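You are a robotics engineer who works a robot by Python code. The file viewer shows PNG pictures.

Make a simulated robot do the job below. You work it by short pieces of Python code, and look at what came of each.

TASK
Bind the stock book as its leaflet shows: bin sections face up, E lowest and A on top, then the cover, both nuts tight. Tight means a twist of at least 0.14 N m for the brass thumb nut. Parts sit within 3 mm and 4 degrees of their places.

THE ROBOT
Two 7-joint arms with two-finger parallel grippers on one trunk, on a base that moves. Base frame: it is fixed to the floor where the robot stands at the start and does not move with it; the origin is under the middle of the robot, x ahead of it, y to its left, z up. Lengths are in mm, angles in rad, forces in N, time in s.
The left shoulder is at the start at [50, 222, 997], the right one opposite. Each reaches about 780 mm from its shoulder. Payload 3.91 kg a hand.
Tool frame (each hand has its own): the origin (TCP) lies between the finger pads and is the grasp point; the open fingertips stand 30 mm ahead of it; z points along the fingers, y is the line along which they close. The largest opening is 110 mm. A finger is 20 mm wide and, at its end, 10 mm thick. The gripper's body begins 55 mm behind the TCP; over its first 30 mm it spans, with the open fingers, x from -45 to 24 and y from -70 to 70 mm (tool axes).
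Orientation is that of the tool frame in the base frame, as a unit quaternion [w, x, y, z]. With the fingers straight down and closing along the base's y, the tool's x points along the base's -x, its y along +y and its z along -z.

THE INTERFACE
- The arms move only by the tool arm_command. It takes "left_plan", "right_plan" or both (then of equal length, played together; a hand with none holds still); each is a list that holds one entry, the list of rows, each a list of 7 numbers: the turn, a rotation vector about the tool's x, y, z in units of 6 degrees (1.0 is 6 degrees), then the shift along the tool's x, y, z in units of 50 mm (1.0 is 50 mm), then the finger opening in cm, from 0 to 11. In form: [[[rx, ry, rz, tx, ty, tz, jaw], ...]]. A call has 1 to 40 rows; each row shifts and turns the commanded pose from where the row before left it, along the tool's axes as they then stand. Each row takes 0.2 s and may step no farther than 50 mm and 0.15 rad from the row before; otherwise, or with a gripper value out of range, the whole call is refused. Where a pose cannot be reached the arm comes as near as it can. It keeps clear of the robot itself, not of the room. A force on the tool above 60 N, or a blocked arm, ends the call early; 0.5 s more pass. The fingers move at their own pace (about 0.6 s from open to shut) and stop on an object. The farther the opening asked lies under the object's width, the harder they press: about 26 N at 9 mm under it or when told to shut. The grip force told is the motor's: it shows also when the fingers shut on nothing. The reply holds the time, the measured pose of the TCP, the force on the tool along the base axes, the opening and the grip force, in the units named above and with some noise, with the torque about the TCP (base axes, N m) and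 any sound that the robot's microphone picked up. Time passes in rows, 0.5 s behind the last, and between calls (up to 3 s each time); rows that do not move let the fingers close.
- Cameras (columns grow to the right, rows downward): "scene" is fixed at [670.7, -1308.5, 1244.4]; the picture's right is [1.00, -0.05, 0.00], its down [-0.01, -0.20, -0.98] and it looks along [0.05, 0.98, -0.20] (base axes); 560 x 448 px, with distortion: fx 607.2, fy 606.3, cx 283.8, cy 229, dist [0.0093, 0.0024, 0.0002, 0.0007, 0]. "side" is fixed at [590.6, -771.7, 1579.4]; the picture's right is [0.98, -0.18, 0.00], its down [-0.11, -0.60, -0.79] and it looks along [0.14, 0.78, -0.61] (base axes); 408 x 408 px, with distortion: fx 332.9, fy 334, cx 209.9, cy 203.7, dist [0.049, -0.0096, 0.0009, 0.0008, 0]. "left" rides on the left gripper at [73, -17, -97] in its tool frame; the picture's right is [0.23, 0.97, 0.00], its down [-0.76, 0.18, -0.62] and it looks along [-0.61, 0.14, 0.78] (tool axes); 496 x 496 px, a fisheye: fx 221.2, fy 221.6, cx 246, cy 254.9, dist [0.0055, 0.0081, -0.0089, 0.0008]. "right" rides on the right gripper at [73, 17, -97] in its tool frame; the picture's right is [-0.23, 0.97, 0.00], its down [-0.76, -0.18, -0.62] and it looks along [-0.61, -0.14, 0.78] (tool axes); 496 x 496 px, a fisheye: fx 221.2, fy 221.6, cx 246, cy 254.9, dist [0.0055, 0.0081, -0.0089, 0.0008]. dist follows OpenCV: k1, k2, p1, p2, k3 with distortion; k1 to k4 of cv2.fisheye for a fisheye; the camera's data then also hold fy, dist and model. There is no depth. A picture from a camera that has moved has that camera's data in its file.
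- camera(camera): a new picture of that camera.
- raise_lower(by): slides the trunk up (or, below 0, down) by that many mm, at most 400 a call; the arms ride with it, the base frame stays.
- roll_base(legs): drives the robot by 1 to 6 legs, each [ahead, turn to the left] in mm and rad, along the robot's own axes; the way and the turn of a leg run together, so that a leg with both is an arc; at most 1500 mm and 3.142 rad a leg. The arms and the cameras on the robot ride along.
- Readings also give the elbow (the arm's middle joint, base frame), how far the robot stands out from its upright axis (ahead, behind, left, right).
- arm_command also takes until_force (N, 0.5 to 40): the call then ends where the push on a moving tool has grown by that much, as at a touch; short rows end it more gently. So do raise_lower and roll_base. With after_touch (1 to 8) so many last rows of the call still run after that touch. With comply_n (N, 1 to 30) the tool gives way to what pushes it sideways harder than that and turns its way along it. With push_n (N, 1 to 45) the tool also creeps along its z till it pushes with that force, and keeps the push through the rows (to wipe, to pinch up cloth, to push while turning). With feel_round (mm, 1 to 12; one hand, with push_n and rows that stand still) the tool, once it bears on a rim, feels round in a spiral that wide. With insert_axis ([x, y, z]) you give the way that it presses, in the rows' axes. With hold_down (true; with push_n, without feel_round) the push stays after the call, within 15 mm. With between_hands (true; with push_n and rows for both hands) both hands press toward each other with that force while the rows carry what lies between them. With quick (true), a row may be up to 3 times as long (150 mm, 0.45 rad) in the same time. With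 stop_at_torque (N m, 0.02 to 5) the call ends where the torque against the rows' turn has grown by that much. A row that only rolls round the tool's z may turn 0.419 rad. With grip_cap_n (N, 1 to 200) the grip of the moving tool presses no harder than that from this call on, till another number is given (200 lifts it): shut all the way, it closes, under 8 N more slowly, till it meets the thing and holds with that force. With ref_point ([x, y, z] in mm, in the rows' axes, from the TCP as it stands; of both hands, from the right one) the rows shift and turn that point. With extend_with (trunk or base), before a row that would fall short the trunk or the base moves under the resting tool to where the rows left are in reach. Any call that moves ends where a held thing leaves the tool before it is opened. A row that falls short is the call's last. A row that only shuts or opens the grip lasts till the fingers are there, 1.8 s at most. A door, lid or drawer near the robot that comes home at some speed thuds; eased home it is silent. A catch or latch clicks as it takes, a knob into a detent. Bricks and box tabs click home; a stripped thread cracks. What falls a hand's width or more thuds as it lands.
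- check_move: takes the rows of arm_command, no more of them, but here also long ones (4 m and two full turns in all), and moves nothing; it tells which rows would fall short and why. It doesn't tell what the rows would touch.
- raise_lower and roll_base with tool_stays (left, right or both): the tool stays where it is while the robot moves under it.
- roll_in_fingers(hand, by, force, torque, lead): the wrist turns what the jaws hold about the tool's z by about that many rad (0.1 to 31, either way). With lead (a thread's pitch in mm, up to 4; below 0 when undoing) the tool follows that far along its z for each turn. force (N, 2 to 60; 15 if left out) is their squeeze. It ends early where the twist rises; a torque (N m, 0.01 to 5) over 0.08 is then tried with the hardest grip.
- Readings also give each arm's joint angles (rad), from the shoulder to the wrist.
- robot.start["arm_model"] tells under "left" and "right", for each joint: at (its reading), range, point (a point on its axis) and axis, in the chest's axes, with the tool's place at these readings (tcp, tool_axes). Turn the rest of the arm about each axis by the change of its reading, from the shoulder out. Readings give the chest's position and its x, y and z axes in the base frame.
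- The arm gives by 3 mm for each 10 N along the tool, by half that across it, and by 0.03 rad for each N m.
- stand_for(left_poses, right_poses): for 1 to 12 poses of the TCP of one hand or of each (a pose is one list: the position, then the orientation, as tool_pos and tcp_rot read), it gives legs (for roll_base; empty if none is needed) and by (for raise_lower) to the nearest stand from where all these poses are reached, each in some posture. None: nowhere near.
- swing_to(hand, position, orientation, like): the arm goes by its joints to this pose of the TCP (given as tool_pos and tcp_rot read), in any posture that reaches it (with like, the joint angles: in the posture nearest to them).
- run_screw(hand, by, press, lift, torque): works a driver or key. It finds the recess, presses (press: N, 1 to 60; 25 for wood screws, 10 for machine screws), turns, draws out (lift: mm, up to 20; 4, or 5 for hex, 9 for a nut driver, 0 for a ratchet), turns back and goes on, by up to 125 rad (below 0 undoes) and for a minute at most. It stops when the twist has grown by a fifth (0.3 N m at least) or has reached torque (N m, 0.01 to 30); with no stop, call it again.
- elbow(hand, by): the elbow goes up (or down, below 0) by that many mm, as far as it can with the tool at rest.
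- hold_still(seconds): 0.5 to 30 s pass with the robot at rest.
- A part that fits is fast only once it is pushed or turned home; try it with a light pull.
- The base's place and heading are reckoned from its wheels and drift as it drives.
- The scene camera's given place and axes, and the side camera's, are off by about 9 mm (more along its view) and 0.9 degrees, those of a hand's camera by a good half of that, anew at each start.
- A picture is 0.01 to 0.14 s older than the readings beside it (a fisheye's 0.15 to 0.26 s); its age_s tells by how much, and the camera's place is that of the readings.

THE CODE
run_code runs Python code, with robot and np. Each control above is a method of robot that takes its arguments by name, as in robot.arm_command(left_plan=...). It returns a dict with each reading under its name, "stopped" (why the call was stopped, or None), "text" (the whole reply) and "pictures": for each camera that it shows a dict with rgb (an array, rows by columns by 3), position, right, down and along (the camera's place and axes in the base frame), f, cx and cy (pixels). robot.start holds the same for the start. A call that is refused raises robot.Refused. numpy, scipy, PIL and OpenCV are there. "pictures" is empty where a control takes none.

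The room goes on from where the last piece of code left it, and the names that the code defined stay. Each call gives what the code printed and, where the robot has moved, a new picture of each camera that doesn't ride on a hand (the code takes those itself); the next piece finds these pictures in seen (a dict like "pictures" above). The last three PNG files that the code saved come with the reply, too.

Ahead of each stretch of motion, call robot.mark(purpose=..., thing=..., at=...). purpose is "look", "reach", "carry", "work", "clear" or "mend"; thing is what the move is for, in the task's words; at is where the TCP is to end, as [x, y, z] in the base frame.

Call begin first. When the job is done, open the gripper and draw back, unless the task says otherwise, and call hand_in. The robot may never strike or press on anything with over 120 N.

Request:
begin()

```text
The code runs in /workdir/runs/start0.
clock: 0.0
left_tool_pos: [512.4, 163.4, 1099.4]
left_tcp_rot: [-0.001, -0.001, 1.0, 0.0]
left_force: [0.1, 0.4, 0.2]
left_moment: [0.02, -0.02, -0.01]
left_finger_gap: 110.0
left_finger_force: 0.0
left_joint angles: [2.169, 0.316, -1.66, 0.86, -1.183, 2.011, -2.532]
left_elbow: [290.8, 294.7, 1159.6]
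right_tool_pos: [371.0, -233.2, 1170.4]
right_tcp_rot: [0.001, 0.0, 1.0, 0.0]
right_force: [0.0, -0.3, 0.0]
right_moment: [-0.02, 0.03, 0.01]
right_finger_gap: 109.9
right_finger_force: 0.0
right_joint angles: [-0.363, 2.56, 0.951, 1.333, -0.691, 1.972, -2.525]
right_elbow: [152.2, -371.9, 1236.0]
trunk travel left (down, up): [-239.0, 243.0]
robot x, y, heading: [0.5, 1.4, 0.001]
stands out: [559.0, 293.0, 359.0, 446.0]
chest position: [-0.2, 0.3, 997.8]
chest axes: [[1.0, 0.0, 0.0], [0.0, 1.0, 0.0], [0.0, 0.0, 1.0]]
at 0 s; pictures: scene, side
```

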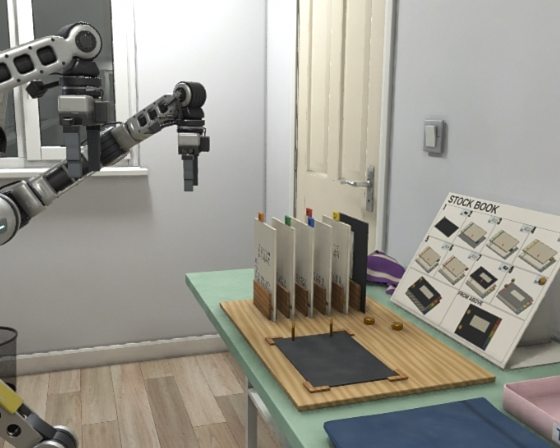

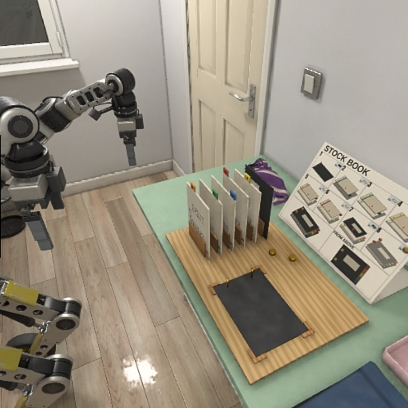

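```python
from PIL import Image
import cv2, os
print(robot.start.keys())
print(robot.start['arm_model'])
P={}
for c in ['scene','side','left','right']:
    r=robot.camera(camera=c)
    P[c]=r['pictures'][c]
    print(c,{k:v for k,v in P[c].items() if k!='rgb'})
def save(name,rgb,box=None,s=3):
    im=Image.fromarray(rgb)
    if box: im=im.crop(box)
    im=im.resize((int(im.width*s),int(im.height*s)),Image.LANCZOS); im.save(name); 
save('a.png',P['scene']['rgb'],(380,180,560,380),6)
save('b.png',P['left']['rgb'],None,2)
save('c.png',P['right']['rgb'],None,2)
print(os.getcwd())
```

```text
dict_keys(['stopped', 'text', 'clock', 'left_tool_pos', 'left_tcp_rot', 'left_force', 'left_moment', 'left_finger_gap', 'left_finger_force', 'left_joint angles', 'left_elbow', 'right_tool_pos', 'right_tcp_rot', 'right_force', 'right_moment', 'right_finger_gap', 'right_finger_force', 'right_joint angles', 'right_elbow', 'trunk travel left (down, up)', 'robot x, y, heading', 'stands out', 'chest position', 'chest axes', 'pictures', 'arm_model'])
{'left': {'at': [2.16997, 0.31503, -1.66033, 0.86132, -1.18386, 2.00992, -2.53317], 'range': [[-1.15192, 2.96706], [-0.40143, 2.56563], [-2.56563, 2.56563], [0.03491, 2.51327], [-2.86234, 2.86234], [-2.00713, 2.00713], [-3.00197, 3.00197]], 'point': [[50.0, 157.8, 0.0], [50.0, 222.2, 0.0], [120.1, 249.9, 47.9], [289.8, 295.5, 161.6], [366.2, 265.0, 207.6], [511.7, 163.8, 290.9], [511.7, 163.8, 235.9]], 'axis': [[0.0, -1.0, 0.0], [-0.564, 0.0, 0.8258], [-0.7851, -0.3099, -0.5362], [0.5389, 0.085, -0.8381], [-0.7431, 0.5165, -0.4254], [0.5708, 0.8211, 0.0], [-0.0002, 0.0002, 1.0]], 'slides': [False, False, False, False, False, False, False], 'tcp': [511.8, 163.8, 100.9], 'tool_axes': [[-1.0, -0.001, -0.0002], [-0.001, 1.0, -0.0002], [0.0002, -0.0002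, -1.0]]}, 'right': {'at': [-0.3625, 2.55987, 0.95173, 1.33308, -0.69132, 1.97187, -2.52549], 'range': [[-1.15192, 2.96706], [-0.40143, 2.56563], [-2.56563, 2.56563], [0.03491, 2.51327], [-2.86234, 2.86234], [-2.00713, 2.00713], [-3.00197, 3.00197]], 'point': [[50.0, -157.8, 0.0], [50.0, -222.2, 0.0], [76.5, -271.3, 69.7], [152.2, -372.2, 236.7], [223.9, -337.0, 286.9], [371.0, -232.8, 363.4], [371.0, -232.8, 308.4]], 'axis': [[0.0, -1.0, 0.0], [-0.935, 0.0, 0.3546], [0.2963, -0.5495, 0.7812], [-0.6484, 0.4849, 0.5869], [0.7513, 0.532, 0.3905], [-0.5779, 0.8161, 0.0001], [0.0001, 0.0001, -1.0]], 'slides': [False, False, False, False, False, False, False], 'tcp': [371.1, -232.8, 173.4], 'tool_axes': [[-1.0, 0.0, -0.0001], [0.0, 1.0, 0.0001], [0.0001, 0.0001, -1.0]]}}
scene {'position': array([  670.7, -1308.5,  1244.4]), 'right': array([ 0.9989, -0.047 ,  0.    ]), 'down': array([-0.0092, -0.195 , -0.9808]), 'along': array([ 0.0461,  0.9797, -0.1953]), 'f': 607.2, 'cx': 283.8, 'cy': 229.0, 'fy': 606.3, 'dist': array([0.0093, 0.0024, 0.0002, 0.0007, 0.    ]), 'model': 'radial', 'age_s': 0.052}
side {'position': array([ 590.6, -771.7, 1579.4]), 'right': array([ 0.9844, -0.1758,  0.    ]), 'down': array([-0.1071, -0.5994, -0.7933]), 'along': array([ 0.1395,  0.7809, -0.6089]), 'f': 332.9, 'cx': 209.9, 'cy': 203.7, 'fy': 334.0, 'dist': array([ 0.049 , -0.0096,  0.0009,  0.0008,  0.    ]), 'model': 'radial', 'age_s': 0.035}
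left {'position': array([ 438.3,  147.8, 1195.9]), 'right': array([-2.277e-01,  9.737e-01, -7.000e-04]), 'down': array([0.7614, 0.1784, 0.6232]), 'along': array([ 0.607 ,  0.1414, -0.7819]), 'f': 221.2, 'cx': 246.0, 'cy': 254.9, 'fy': 221.6, 'dist': array([ 0.0055,  0.0081, -0.0089,  0.0008]), 'model': 'fisheye', 'age_s': 0.177}
right {'position': array([ 297.7, -216. , 1268. ]), 'right': array([0.2278, 0.9737, 0.0013]), 'down': array([ 0.761 , -0.1789,  0.6236]), 'along': array([ 0.6074, -0.1411, -0.7818]), 'f': 221.2, 'cx': 246.0, 'cy': 254.9, 'fy': 221.6, 'dist': array([ 0.0055,  0.0081, -0.0089,  0.0008]), 'model': 'fisheye', 'age_s': 0.198}
/workdir/runs/start0
at 0 s; pictures: a.png, b.png, c.png
```

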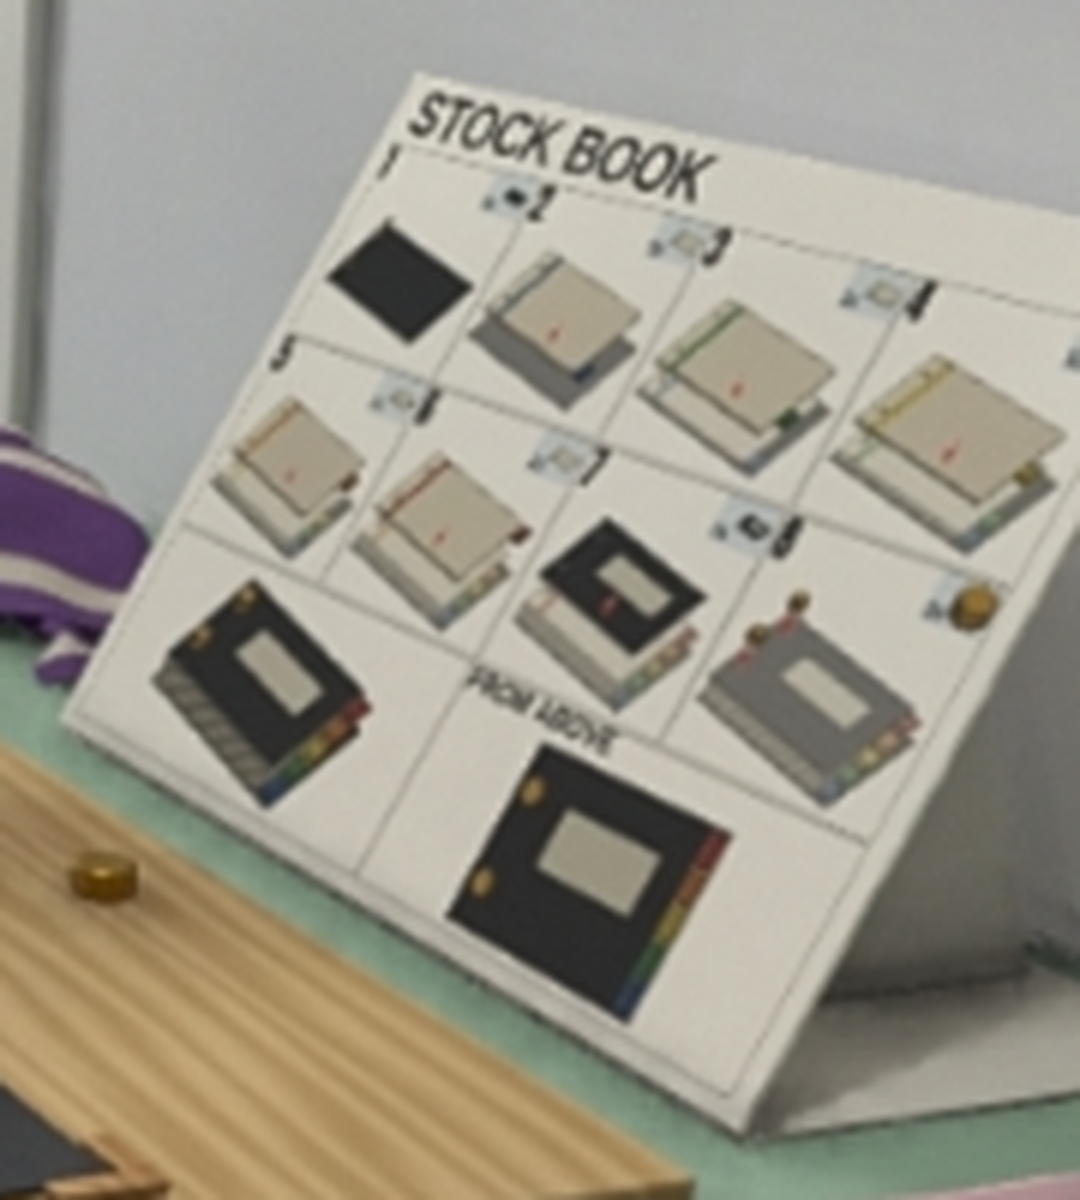

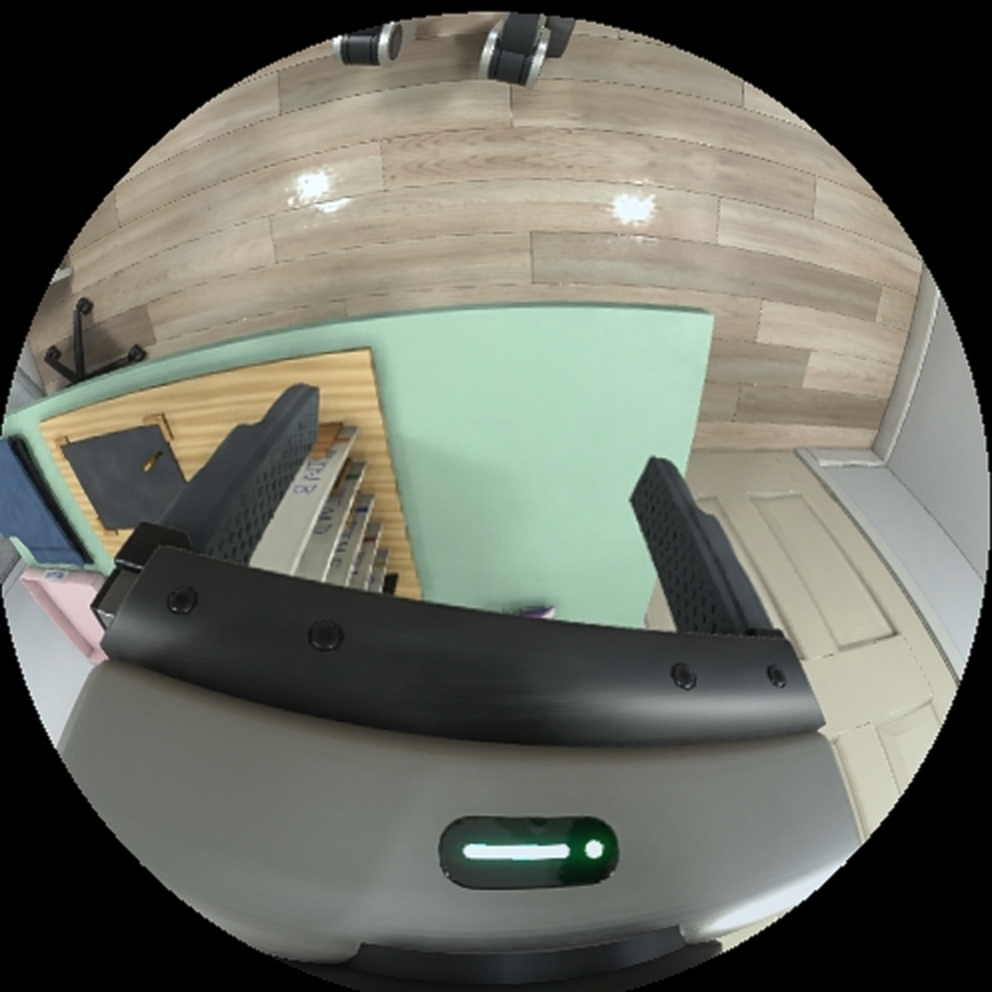

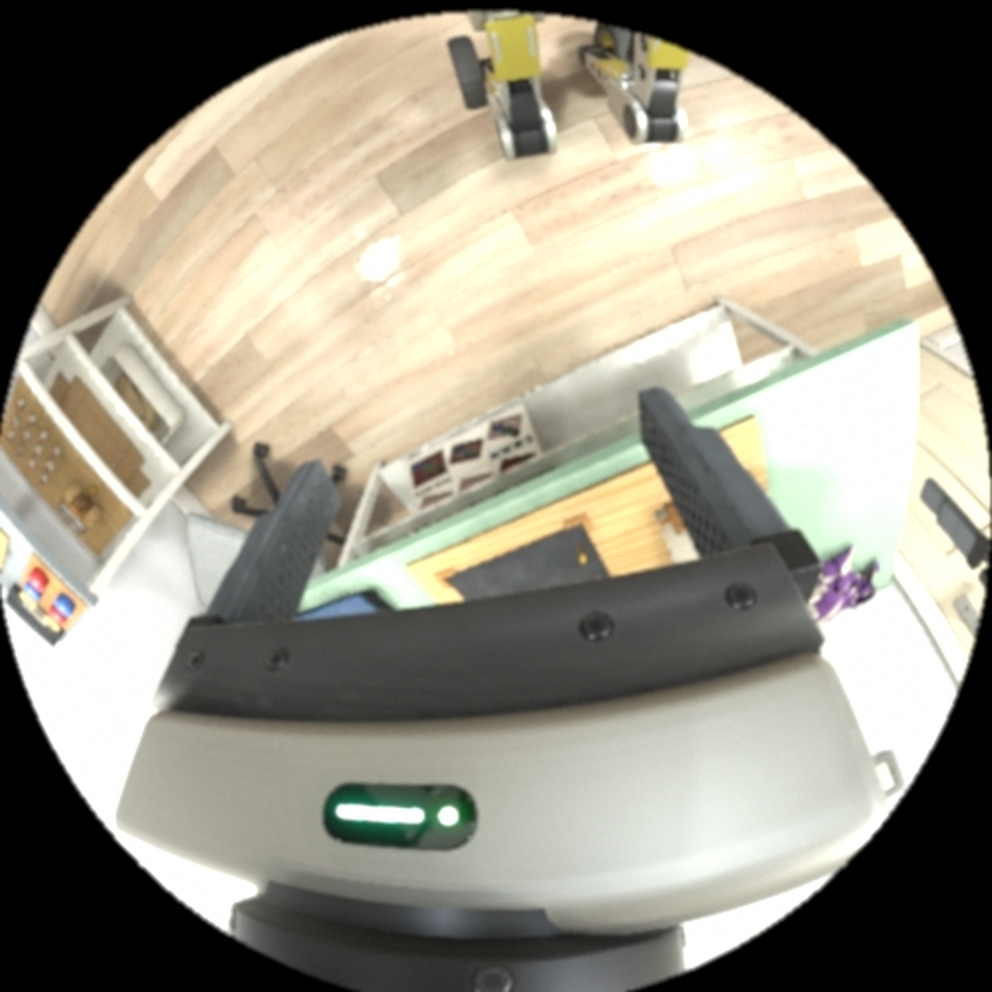

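```python
def avg(c,n=8):
    ims=[];
    for i in range(n):
        p=robot.camera(camera=c)['pictures'][c]; ims.append(p['rgb'].astype(float))
    p=dict(p); p['rgb']=np.clip(np.mean(ims,0),0,255).round().astype(np.uint8); return p
S0=avg('scene',12); D0=avg('side',12)
save('a.png',S0['rgb'],(240,195,420,345),7)
save('b.png',D0['rgb'],(175,150,315,290),8)
save('c.png',S0['rgb'],(250,300,430,410),7)
print(robot.camera(camera='scene')['clock'])
```

```text
Traceback (most recent call last):
  File "code2", line 11, in <module>
    print(robot.camera(camera='scene')['clock'])
          ~~~~~~~~~~~~~~~~~~~~~~~~~~~~^^^^^^^^^
KeyError: 'clock'
at 0 s; pictures: a.png, b.png, c.png
```

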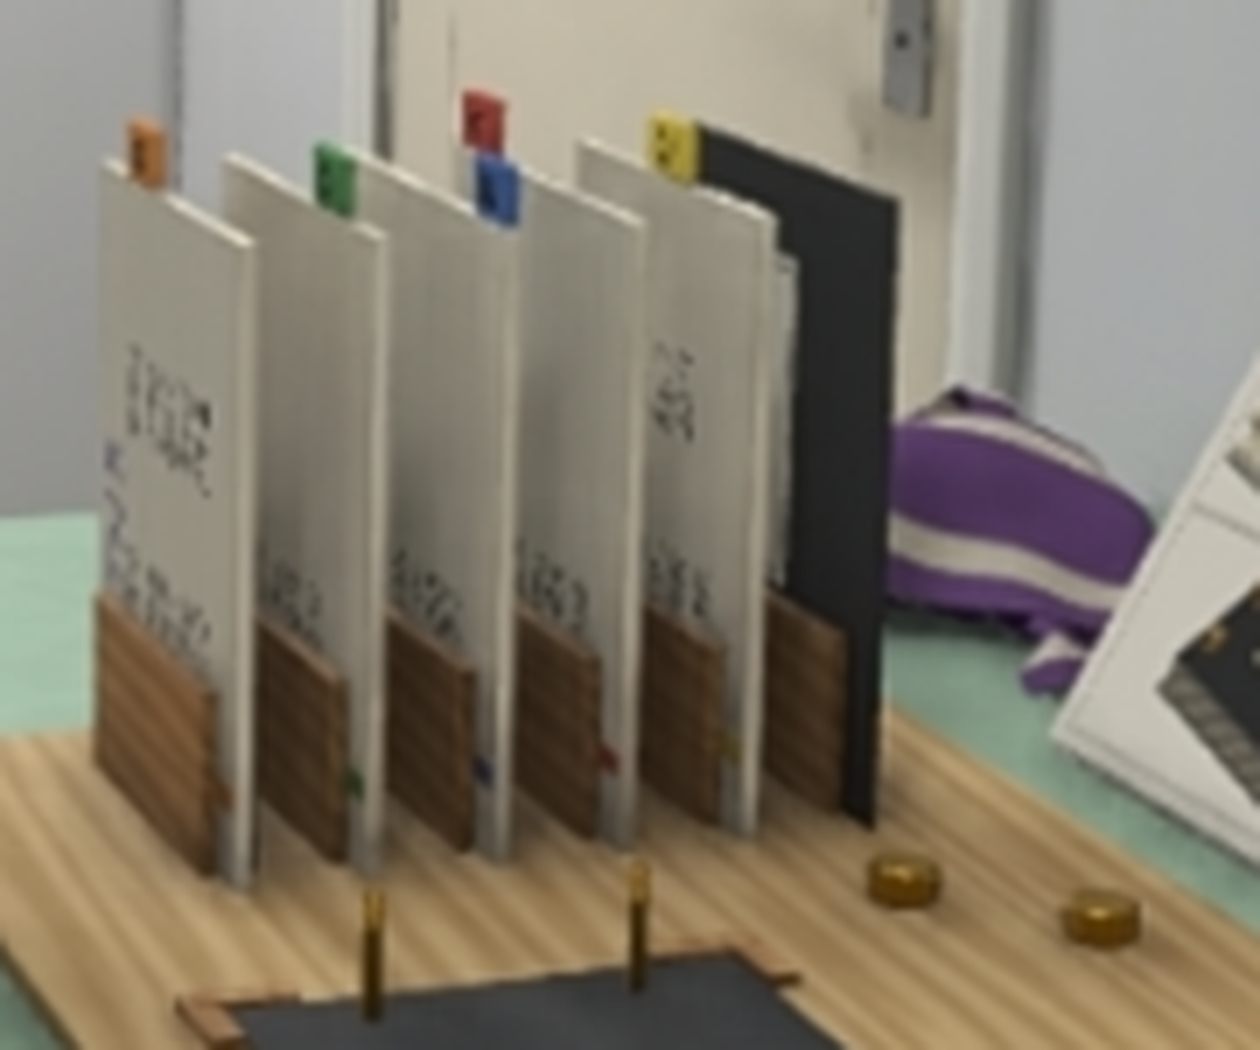

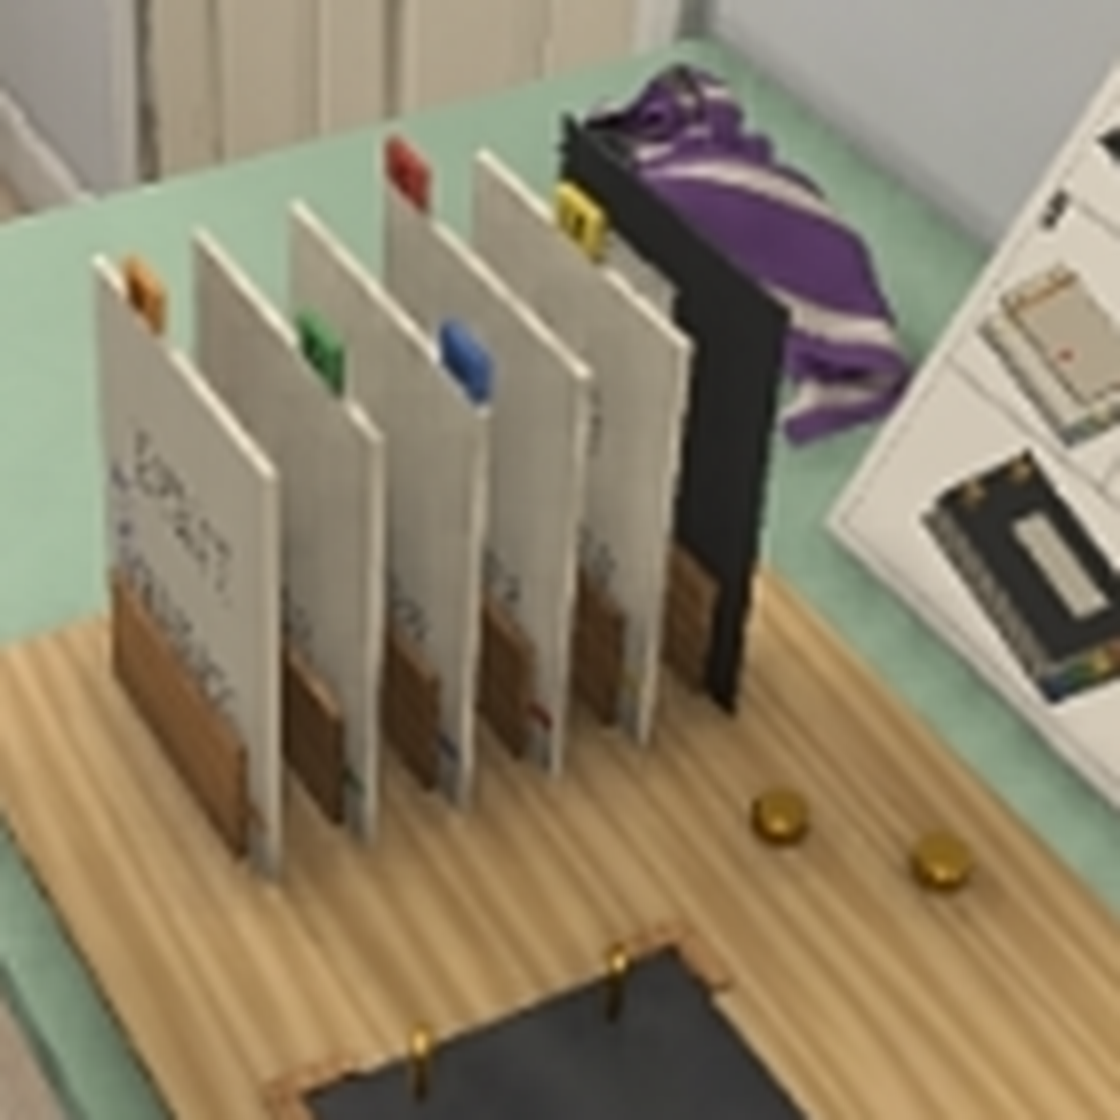

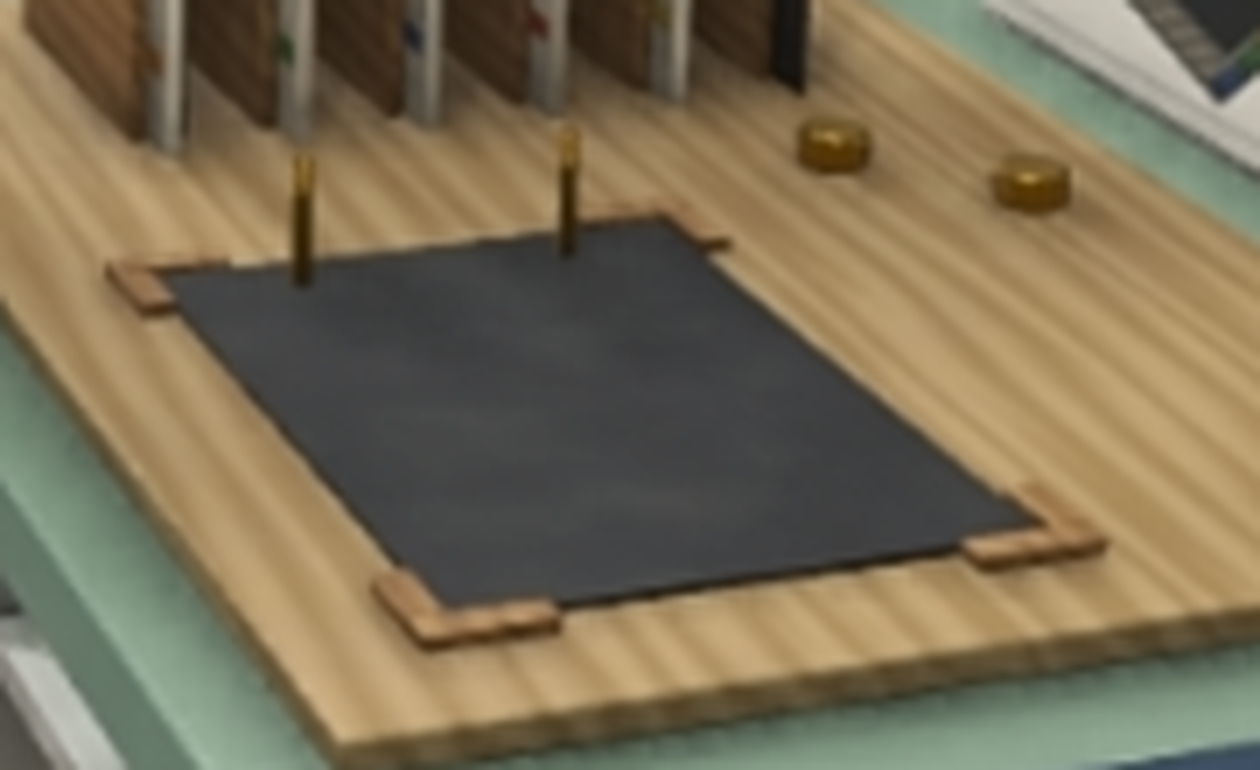

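```python
from scipy.spatial.transform import Rotation as Rot
from scipy.optimize import least_squares
def camR(p): 
    R=np.array([p['right'],p['down'],p['along']],float); u,s,vt=np.linalg.svd(R); return u@vt
def proj_c(p,Xc):
    Xc=np.atleast_2d(Xc); d=p['dist']
    if p['model']=='fisheye':
        r=np.hypot(Xc[:,0],Xc[:,1]); th=np.arctan2(r,Xc[:,2])
        td=th*(1+d[0]*th**2+d[1]*th**4+d[2]*th**6+d[3]*th**8)
        x=td*Xc[:,0]/np.maximum(r,1e-9); y=td*Xc[:,1]/np.maximum(r,1e-9)
    else:
        a=Xc[:,0]/Xc[:,2]; b=Xc[:,1]/Xc[:,2]; r2=a*a+b*b
        k=1+d[0]*r2+d[1]*r2**2+d[4]*r2**3
        x=a*k+2*d[2]*a*b+d[3]*(r2+2*a*a); y=b*k+d[2]*(r2+2*b*b)+2*d[3]*a*b
    return np.stack([p['f']*x+p['cx'],p['fy']*y+p['cy']],1)
def proj(p,X):
    X=np.atleast_2d(np.array(X,float)); return proj_c(p,(X-p['position'])@camR(p).T)
def ray(p,uv):
    x=(uv[0]-p['cx'])/p['f']; y=(uv[1]-p['cy'])/p['fy']; d=p['dist']
    if p['model']=='fisheye':
        td=np.hypot(x,y); th=td
        for i in range(20): th=td/(1+d[0]*th**2+d[1]*th**4+d[2]*th**6+d[3]*th**8)
        v=np.array([np.sin(th)*x/max(td,1e-9),np.sin(th)*y/max(td,1e-9),np.cos(th)])
    else:
        a,b=x,y
        for i in range(20):
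            r2=a*a+b*b; k=1+d[0]*r2+d[1]*r2**2+d[4]*r2**3
            a=(x-(2*d[2]*a*b+d[3]*(r2+2*a*a)))/k; b=(y-(d[2]*(r2+2*b*b)+2*d[3]*a*b))/k
        v=np.array([a,b,1.]); v/=np.linalg.norm(v)
    return camR(p).T@v
def onz(p,uv,z):
    v=ray(p,uv); return p['position']+v*(z-p['position'][2])/v[2]
def tri(obs):
    A=np.zeros((3,3)); b=np.zeros(3)
    for p,uv in obs:
        v=ray(p,uv); M=np.eye(3)-np.outer(v,v); A+=M; b+=M@p['position']
    X=np.linalg.solve(A,b); return X,[np.round(proj(p,X)[0]-uv,1) for p,uv in obs]
def unz(box,s): return lambda x,y: np.array([box[0]+x/s-0.5,box[1]+y/s-0.5])
sa=unz((240,195),7); sb=unz((175,150),8); sc=unz((250,300),7)
np.set_printoptions(precision=2,suppress=True,linewidth=160)
pts={'post1top':(sc(303,157),sb(421,1027)),'post1bot':(sc(303,284),sb(421,1095)),'post2top':(sc(569,128),sb(617,946)),'post2bot':(sc(568,253),sb(613,1018)),
'nut1':(sc(834,135),sb(780,808)),'nut2':(sc(1032,173),sb(941,853)),
'B_tn':(sa(250,243),sb(270,473)),'B_tf':(sa(108,163),sb(100,260)),'B_bn':(sa(243,885),sb(274,880)),
'D_tn':(sa(380,236),sb(376,438)),'D_tf':(sa(230,155),sb(198,232)),
'E_tf':(sa(348,147),sb(297,205)),'A_tn':(sa(637,221),sb(583,375)),'C_tn':(sa(768,214),sb(684,345)),'C_tf':(sa(585,141),sb(482,152)),'cov_tn':(sa(897,201),sb(787,315)),'cov_bn':(sa(873,827),sb(733,714)),
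'base_fl':(sc(160,272),sb(303,1098)),'base_fr':(sc(662,216),sb(675,948))}
for k,(a,b) in pts.items(): print(k,*tri([(S0,a),(D0,b)]))
save('a.png',D0['rgb'],(150,210,390,408),5)
save('b.png',S0['rgb'],(40,20,230,210),6)
save('c.png',D0['rgb'],(0,60,180,260),6)
```

```text
post1top [ 746.4  -159.44  826.96] [array([ 1.9, -0.5]), array([-1.3,  0.4])]
post1bot [ 747.08 -159.21  788.69] [array([ 2.1, -0.5]), array([-1.4,  0.5])]
post2top [ 826.01 -133.93  825.58] [array([ 2. , -0.6]), array([-1.4,  0.4])]
post2bot [ 826.32 -136.26  788.02] [array([ 2.2, -0.6]), array([-1.4,  0.5])]
nut1 [922.16 -44.54 790.44] [array([ 2.2, -0.8]), array([-1.5,  0.5])]
nut2 [977.34 -79.18 789.95] [array([ 2.4, -0.9]), array([-1.7,  0.6])]
B_tn [714.23 -40.66 991.93] [array([ 1. , -0.2]), array([-0.8,  0.2])]
B_tf [671.31 106.39 990.61] [array([ 1. , -0.2]), array([-0.7,  0.2])]
B_bn [712.9  -44.97 788.19] [array([ 1.7, -0.4]), array([-1.2,  0.4])]
D_tn [755.17 -26.58 991.14] [array([ 1.2, -0.3]), array([-0.9,  0.3])]
D_tf [712.72 119.25 990.75] [array([ 0.9, -0.2]), array([-0.7,  0.2])]
E_tf [754.44 130.33 991.53] [array([ 1.2, -0.3]), array([-0.9,  0.3])]
A_tn [838.25  -2.52 990.82] [array([ 1.5, -0.5]), array([-1.1,  0.4])]
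C_tn [881.36  10.07 990.26] [array([ 1.3, -0.5]), array([-1. ,  0.4])]
C_tf [839.96 163.4  987.31] [array([ 1.2, -0.4]), array([-0.9,  0.3])]
cov_tn [924.35  18.77 992.61] [array([ 1.4, -0.6]), array([-1. ,  0.4])]
cov_bn [924.    20.23 782.15] [array([ 2.1, -0.7]), array([-1.4,  0.5])]
base_fl [ 705.08 -154.36  790.8 ] [array([ 1.6, -0.3]), array([-1. ,  0.3])]
base_fr [ 858.74 -107.4   788.25] [array([ 2.4, -0.7]), array([-1.6,  0.5])]
at 0 s; pictures: a.png, b.png, c.png
```

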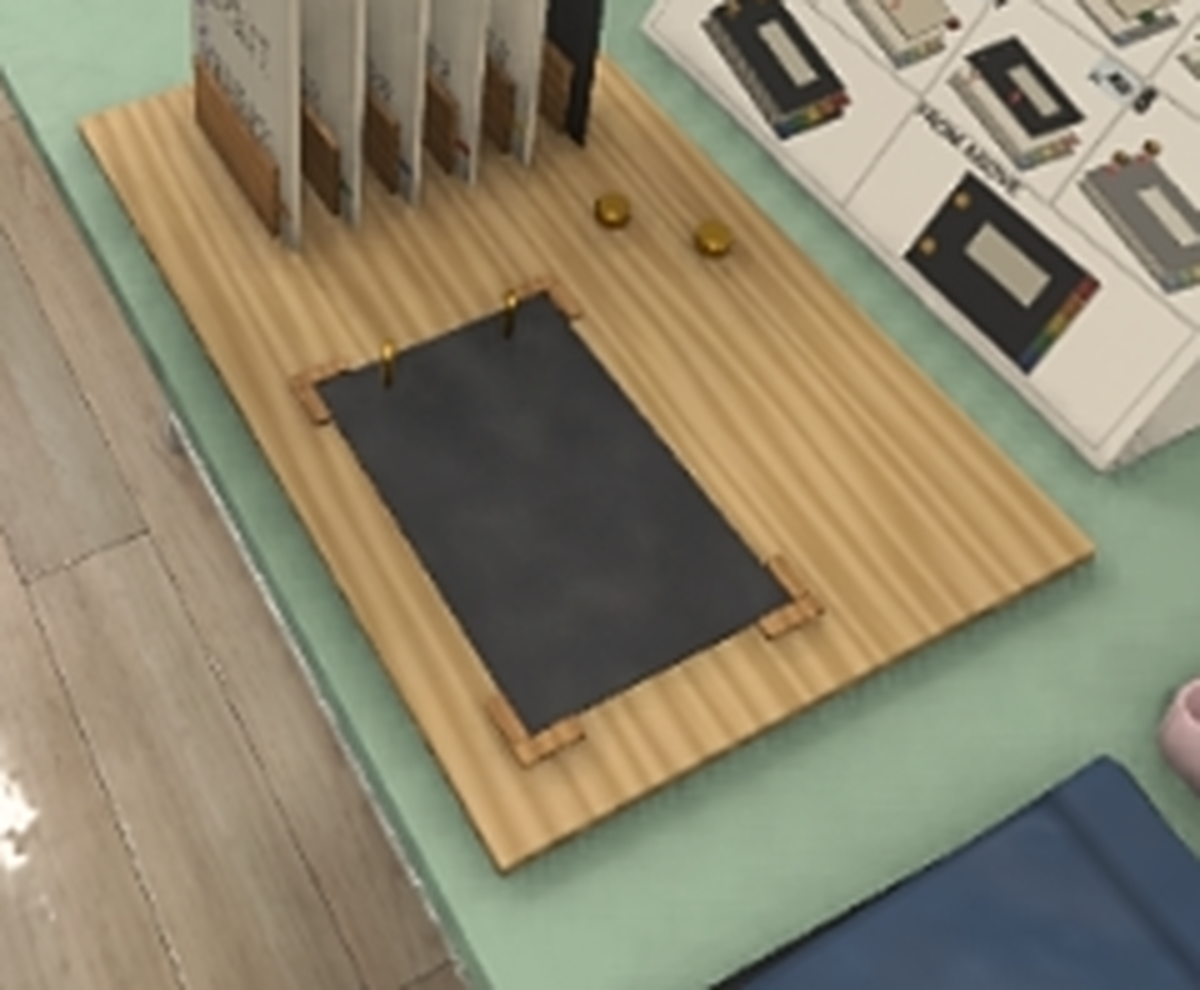

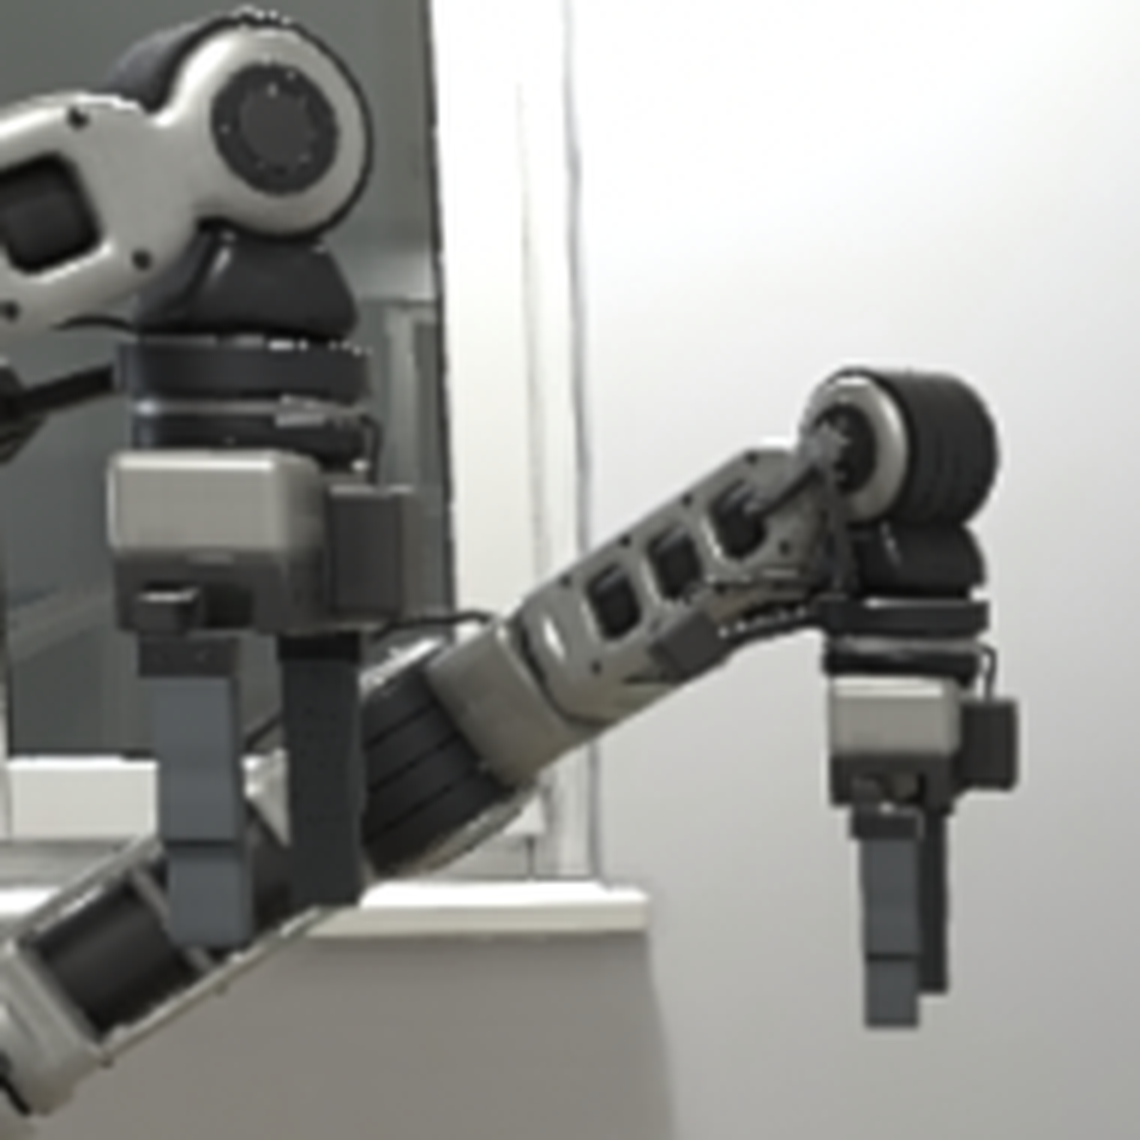

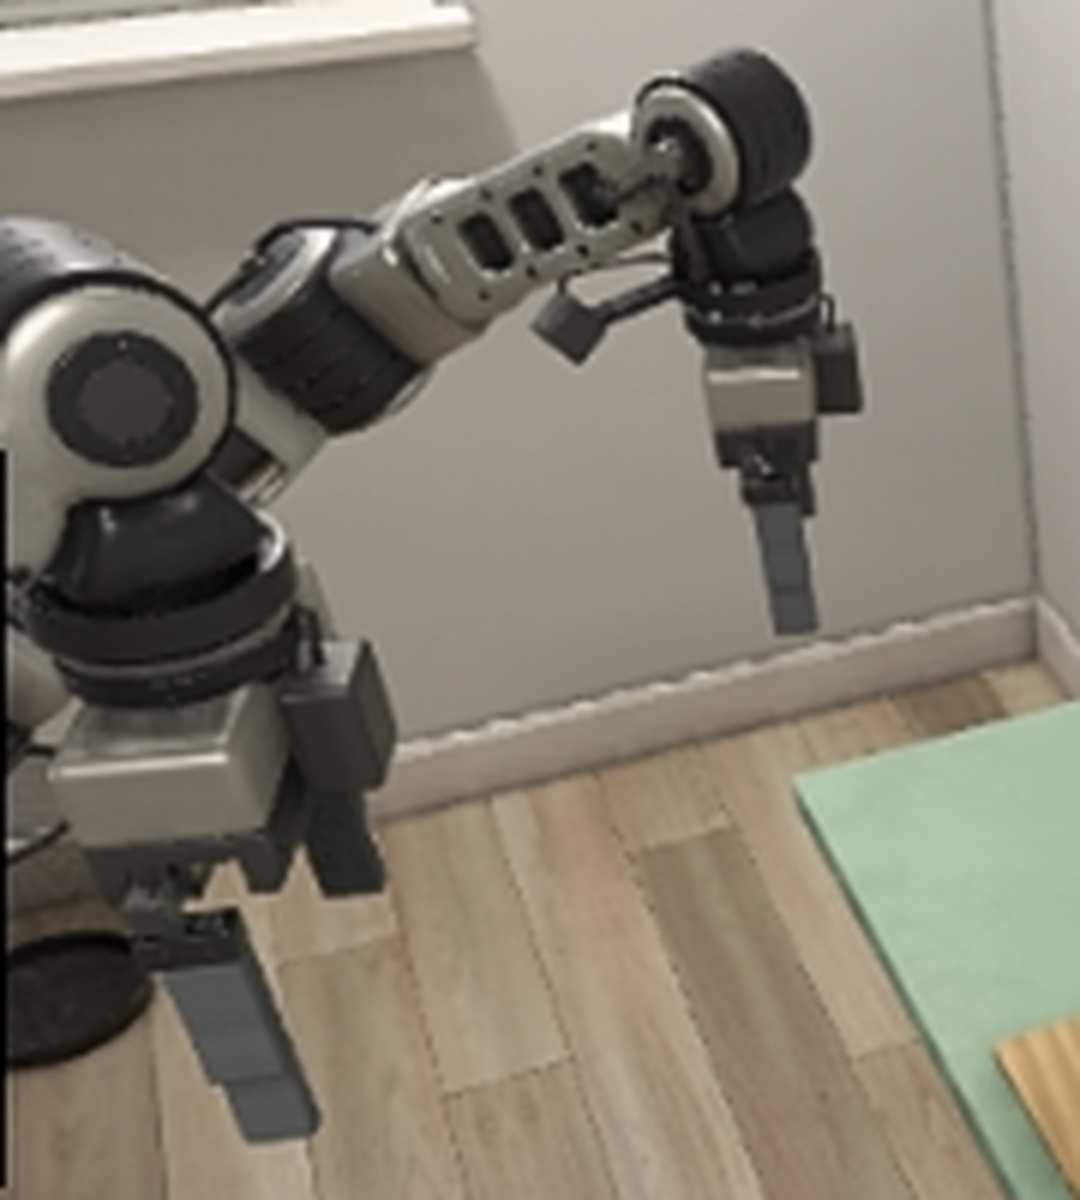

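```python
L0=avg('left',8); R0=avg('right',8)
save('a.png',R0['rgb'],(140,130,480,330),4)
save('b.png',L0['rgb'],(0,130,240,330),5.5)
im=Image.new('RGB',(1500,900))
im.paste(Image.fromarray(S0['rgb']).crop((0,223,300,448)).resize((1000,750),Image.LANCZOS),(0,0))
im.paste(Image.fromarray(D0['rgb']).crop((0,228,100,408)).resize((500,900),Image.LANCZOS),(1000,0)); im.save('c.png')
```

```text
at 0 s; pictures: a.png, b.png, c.png
```

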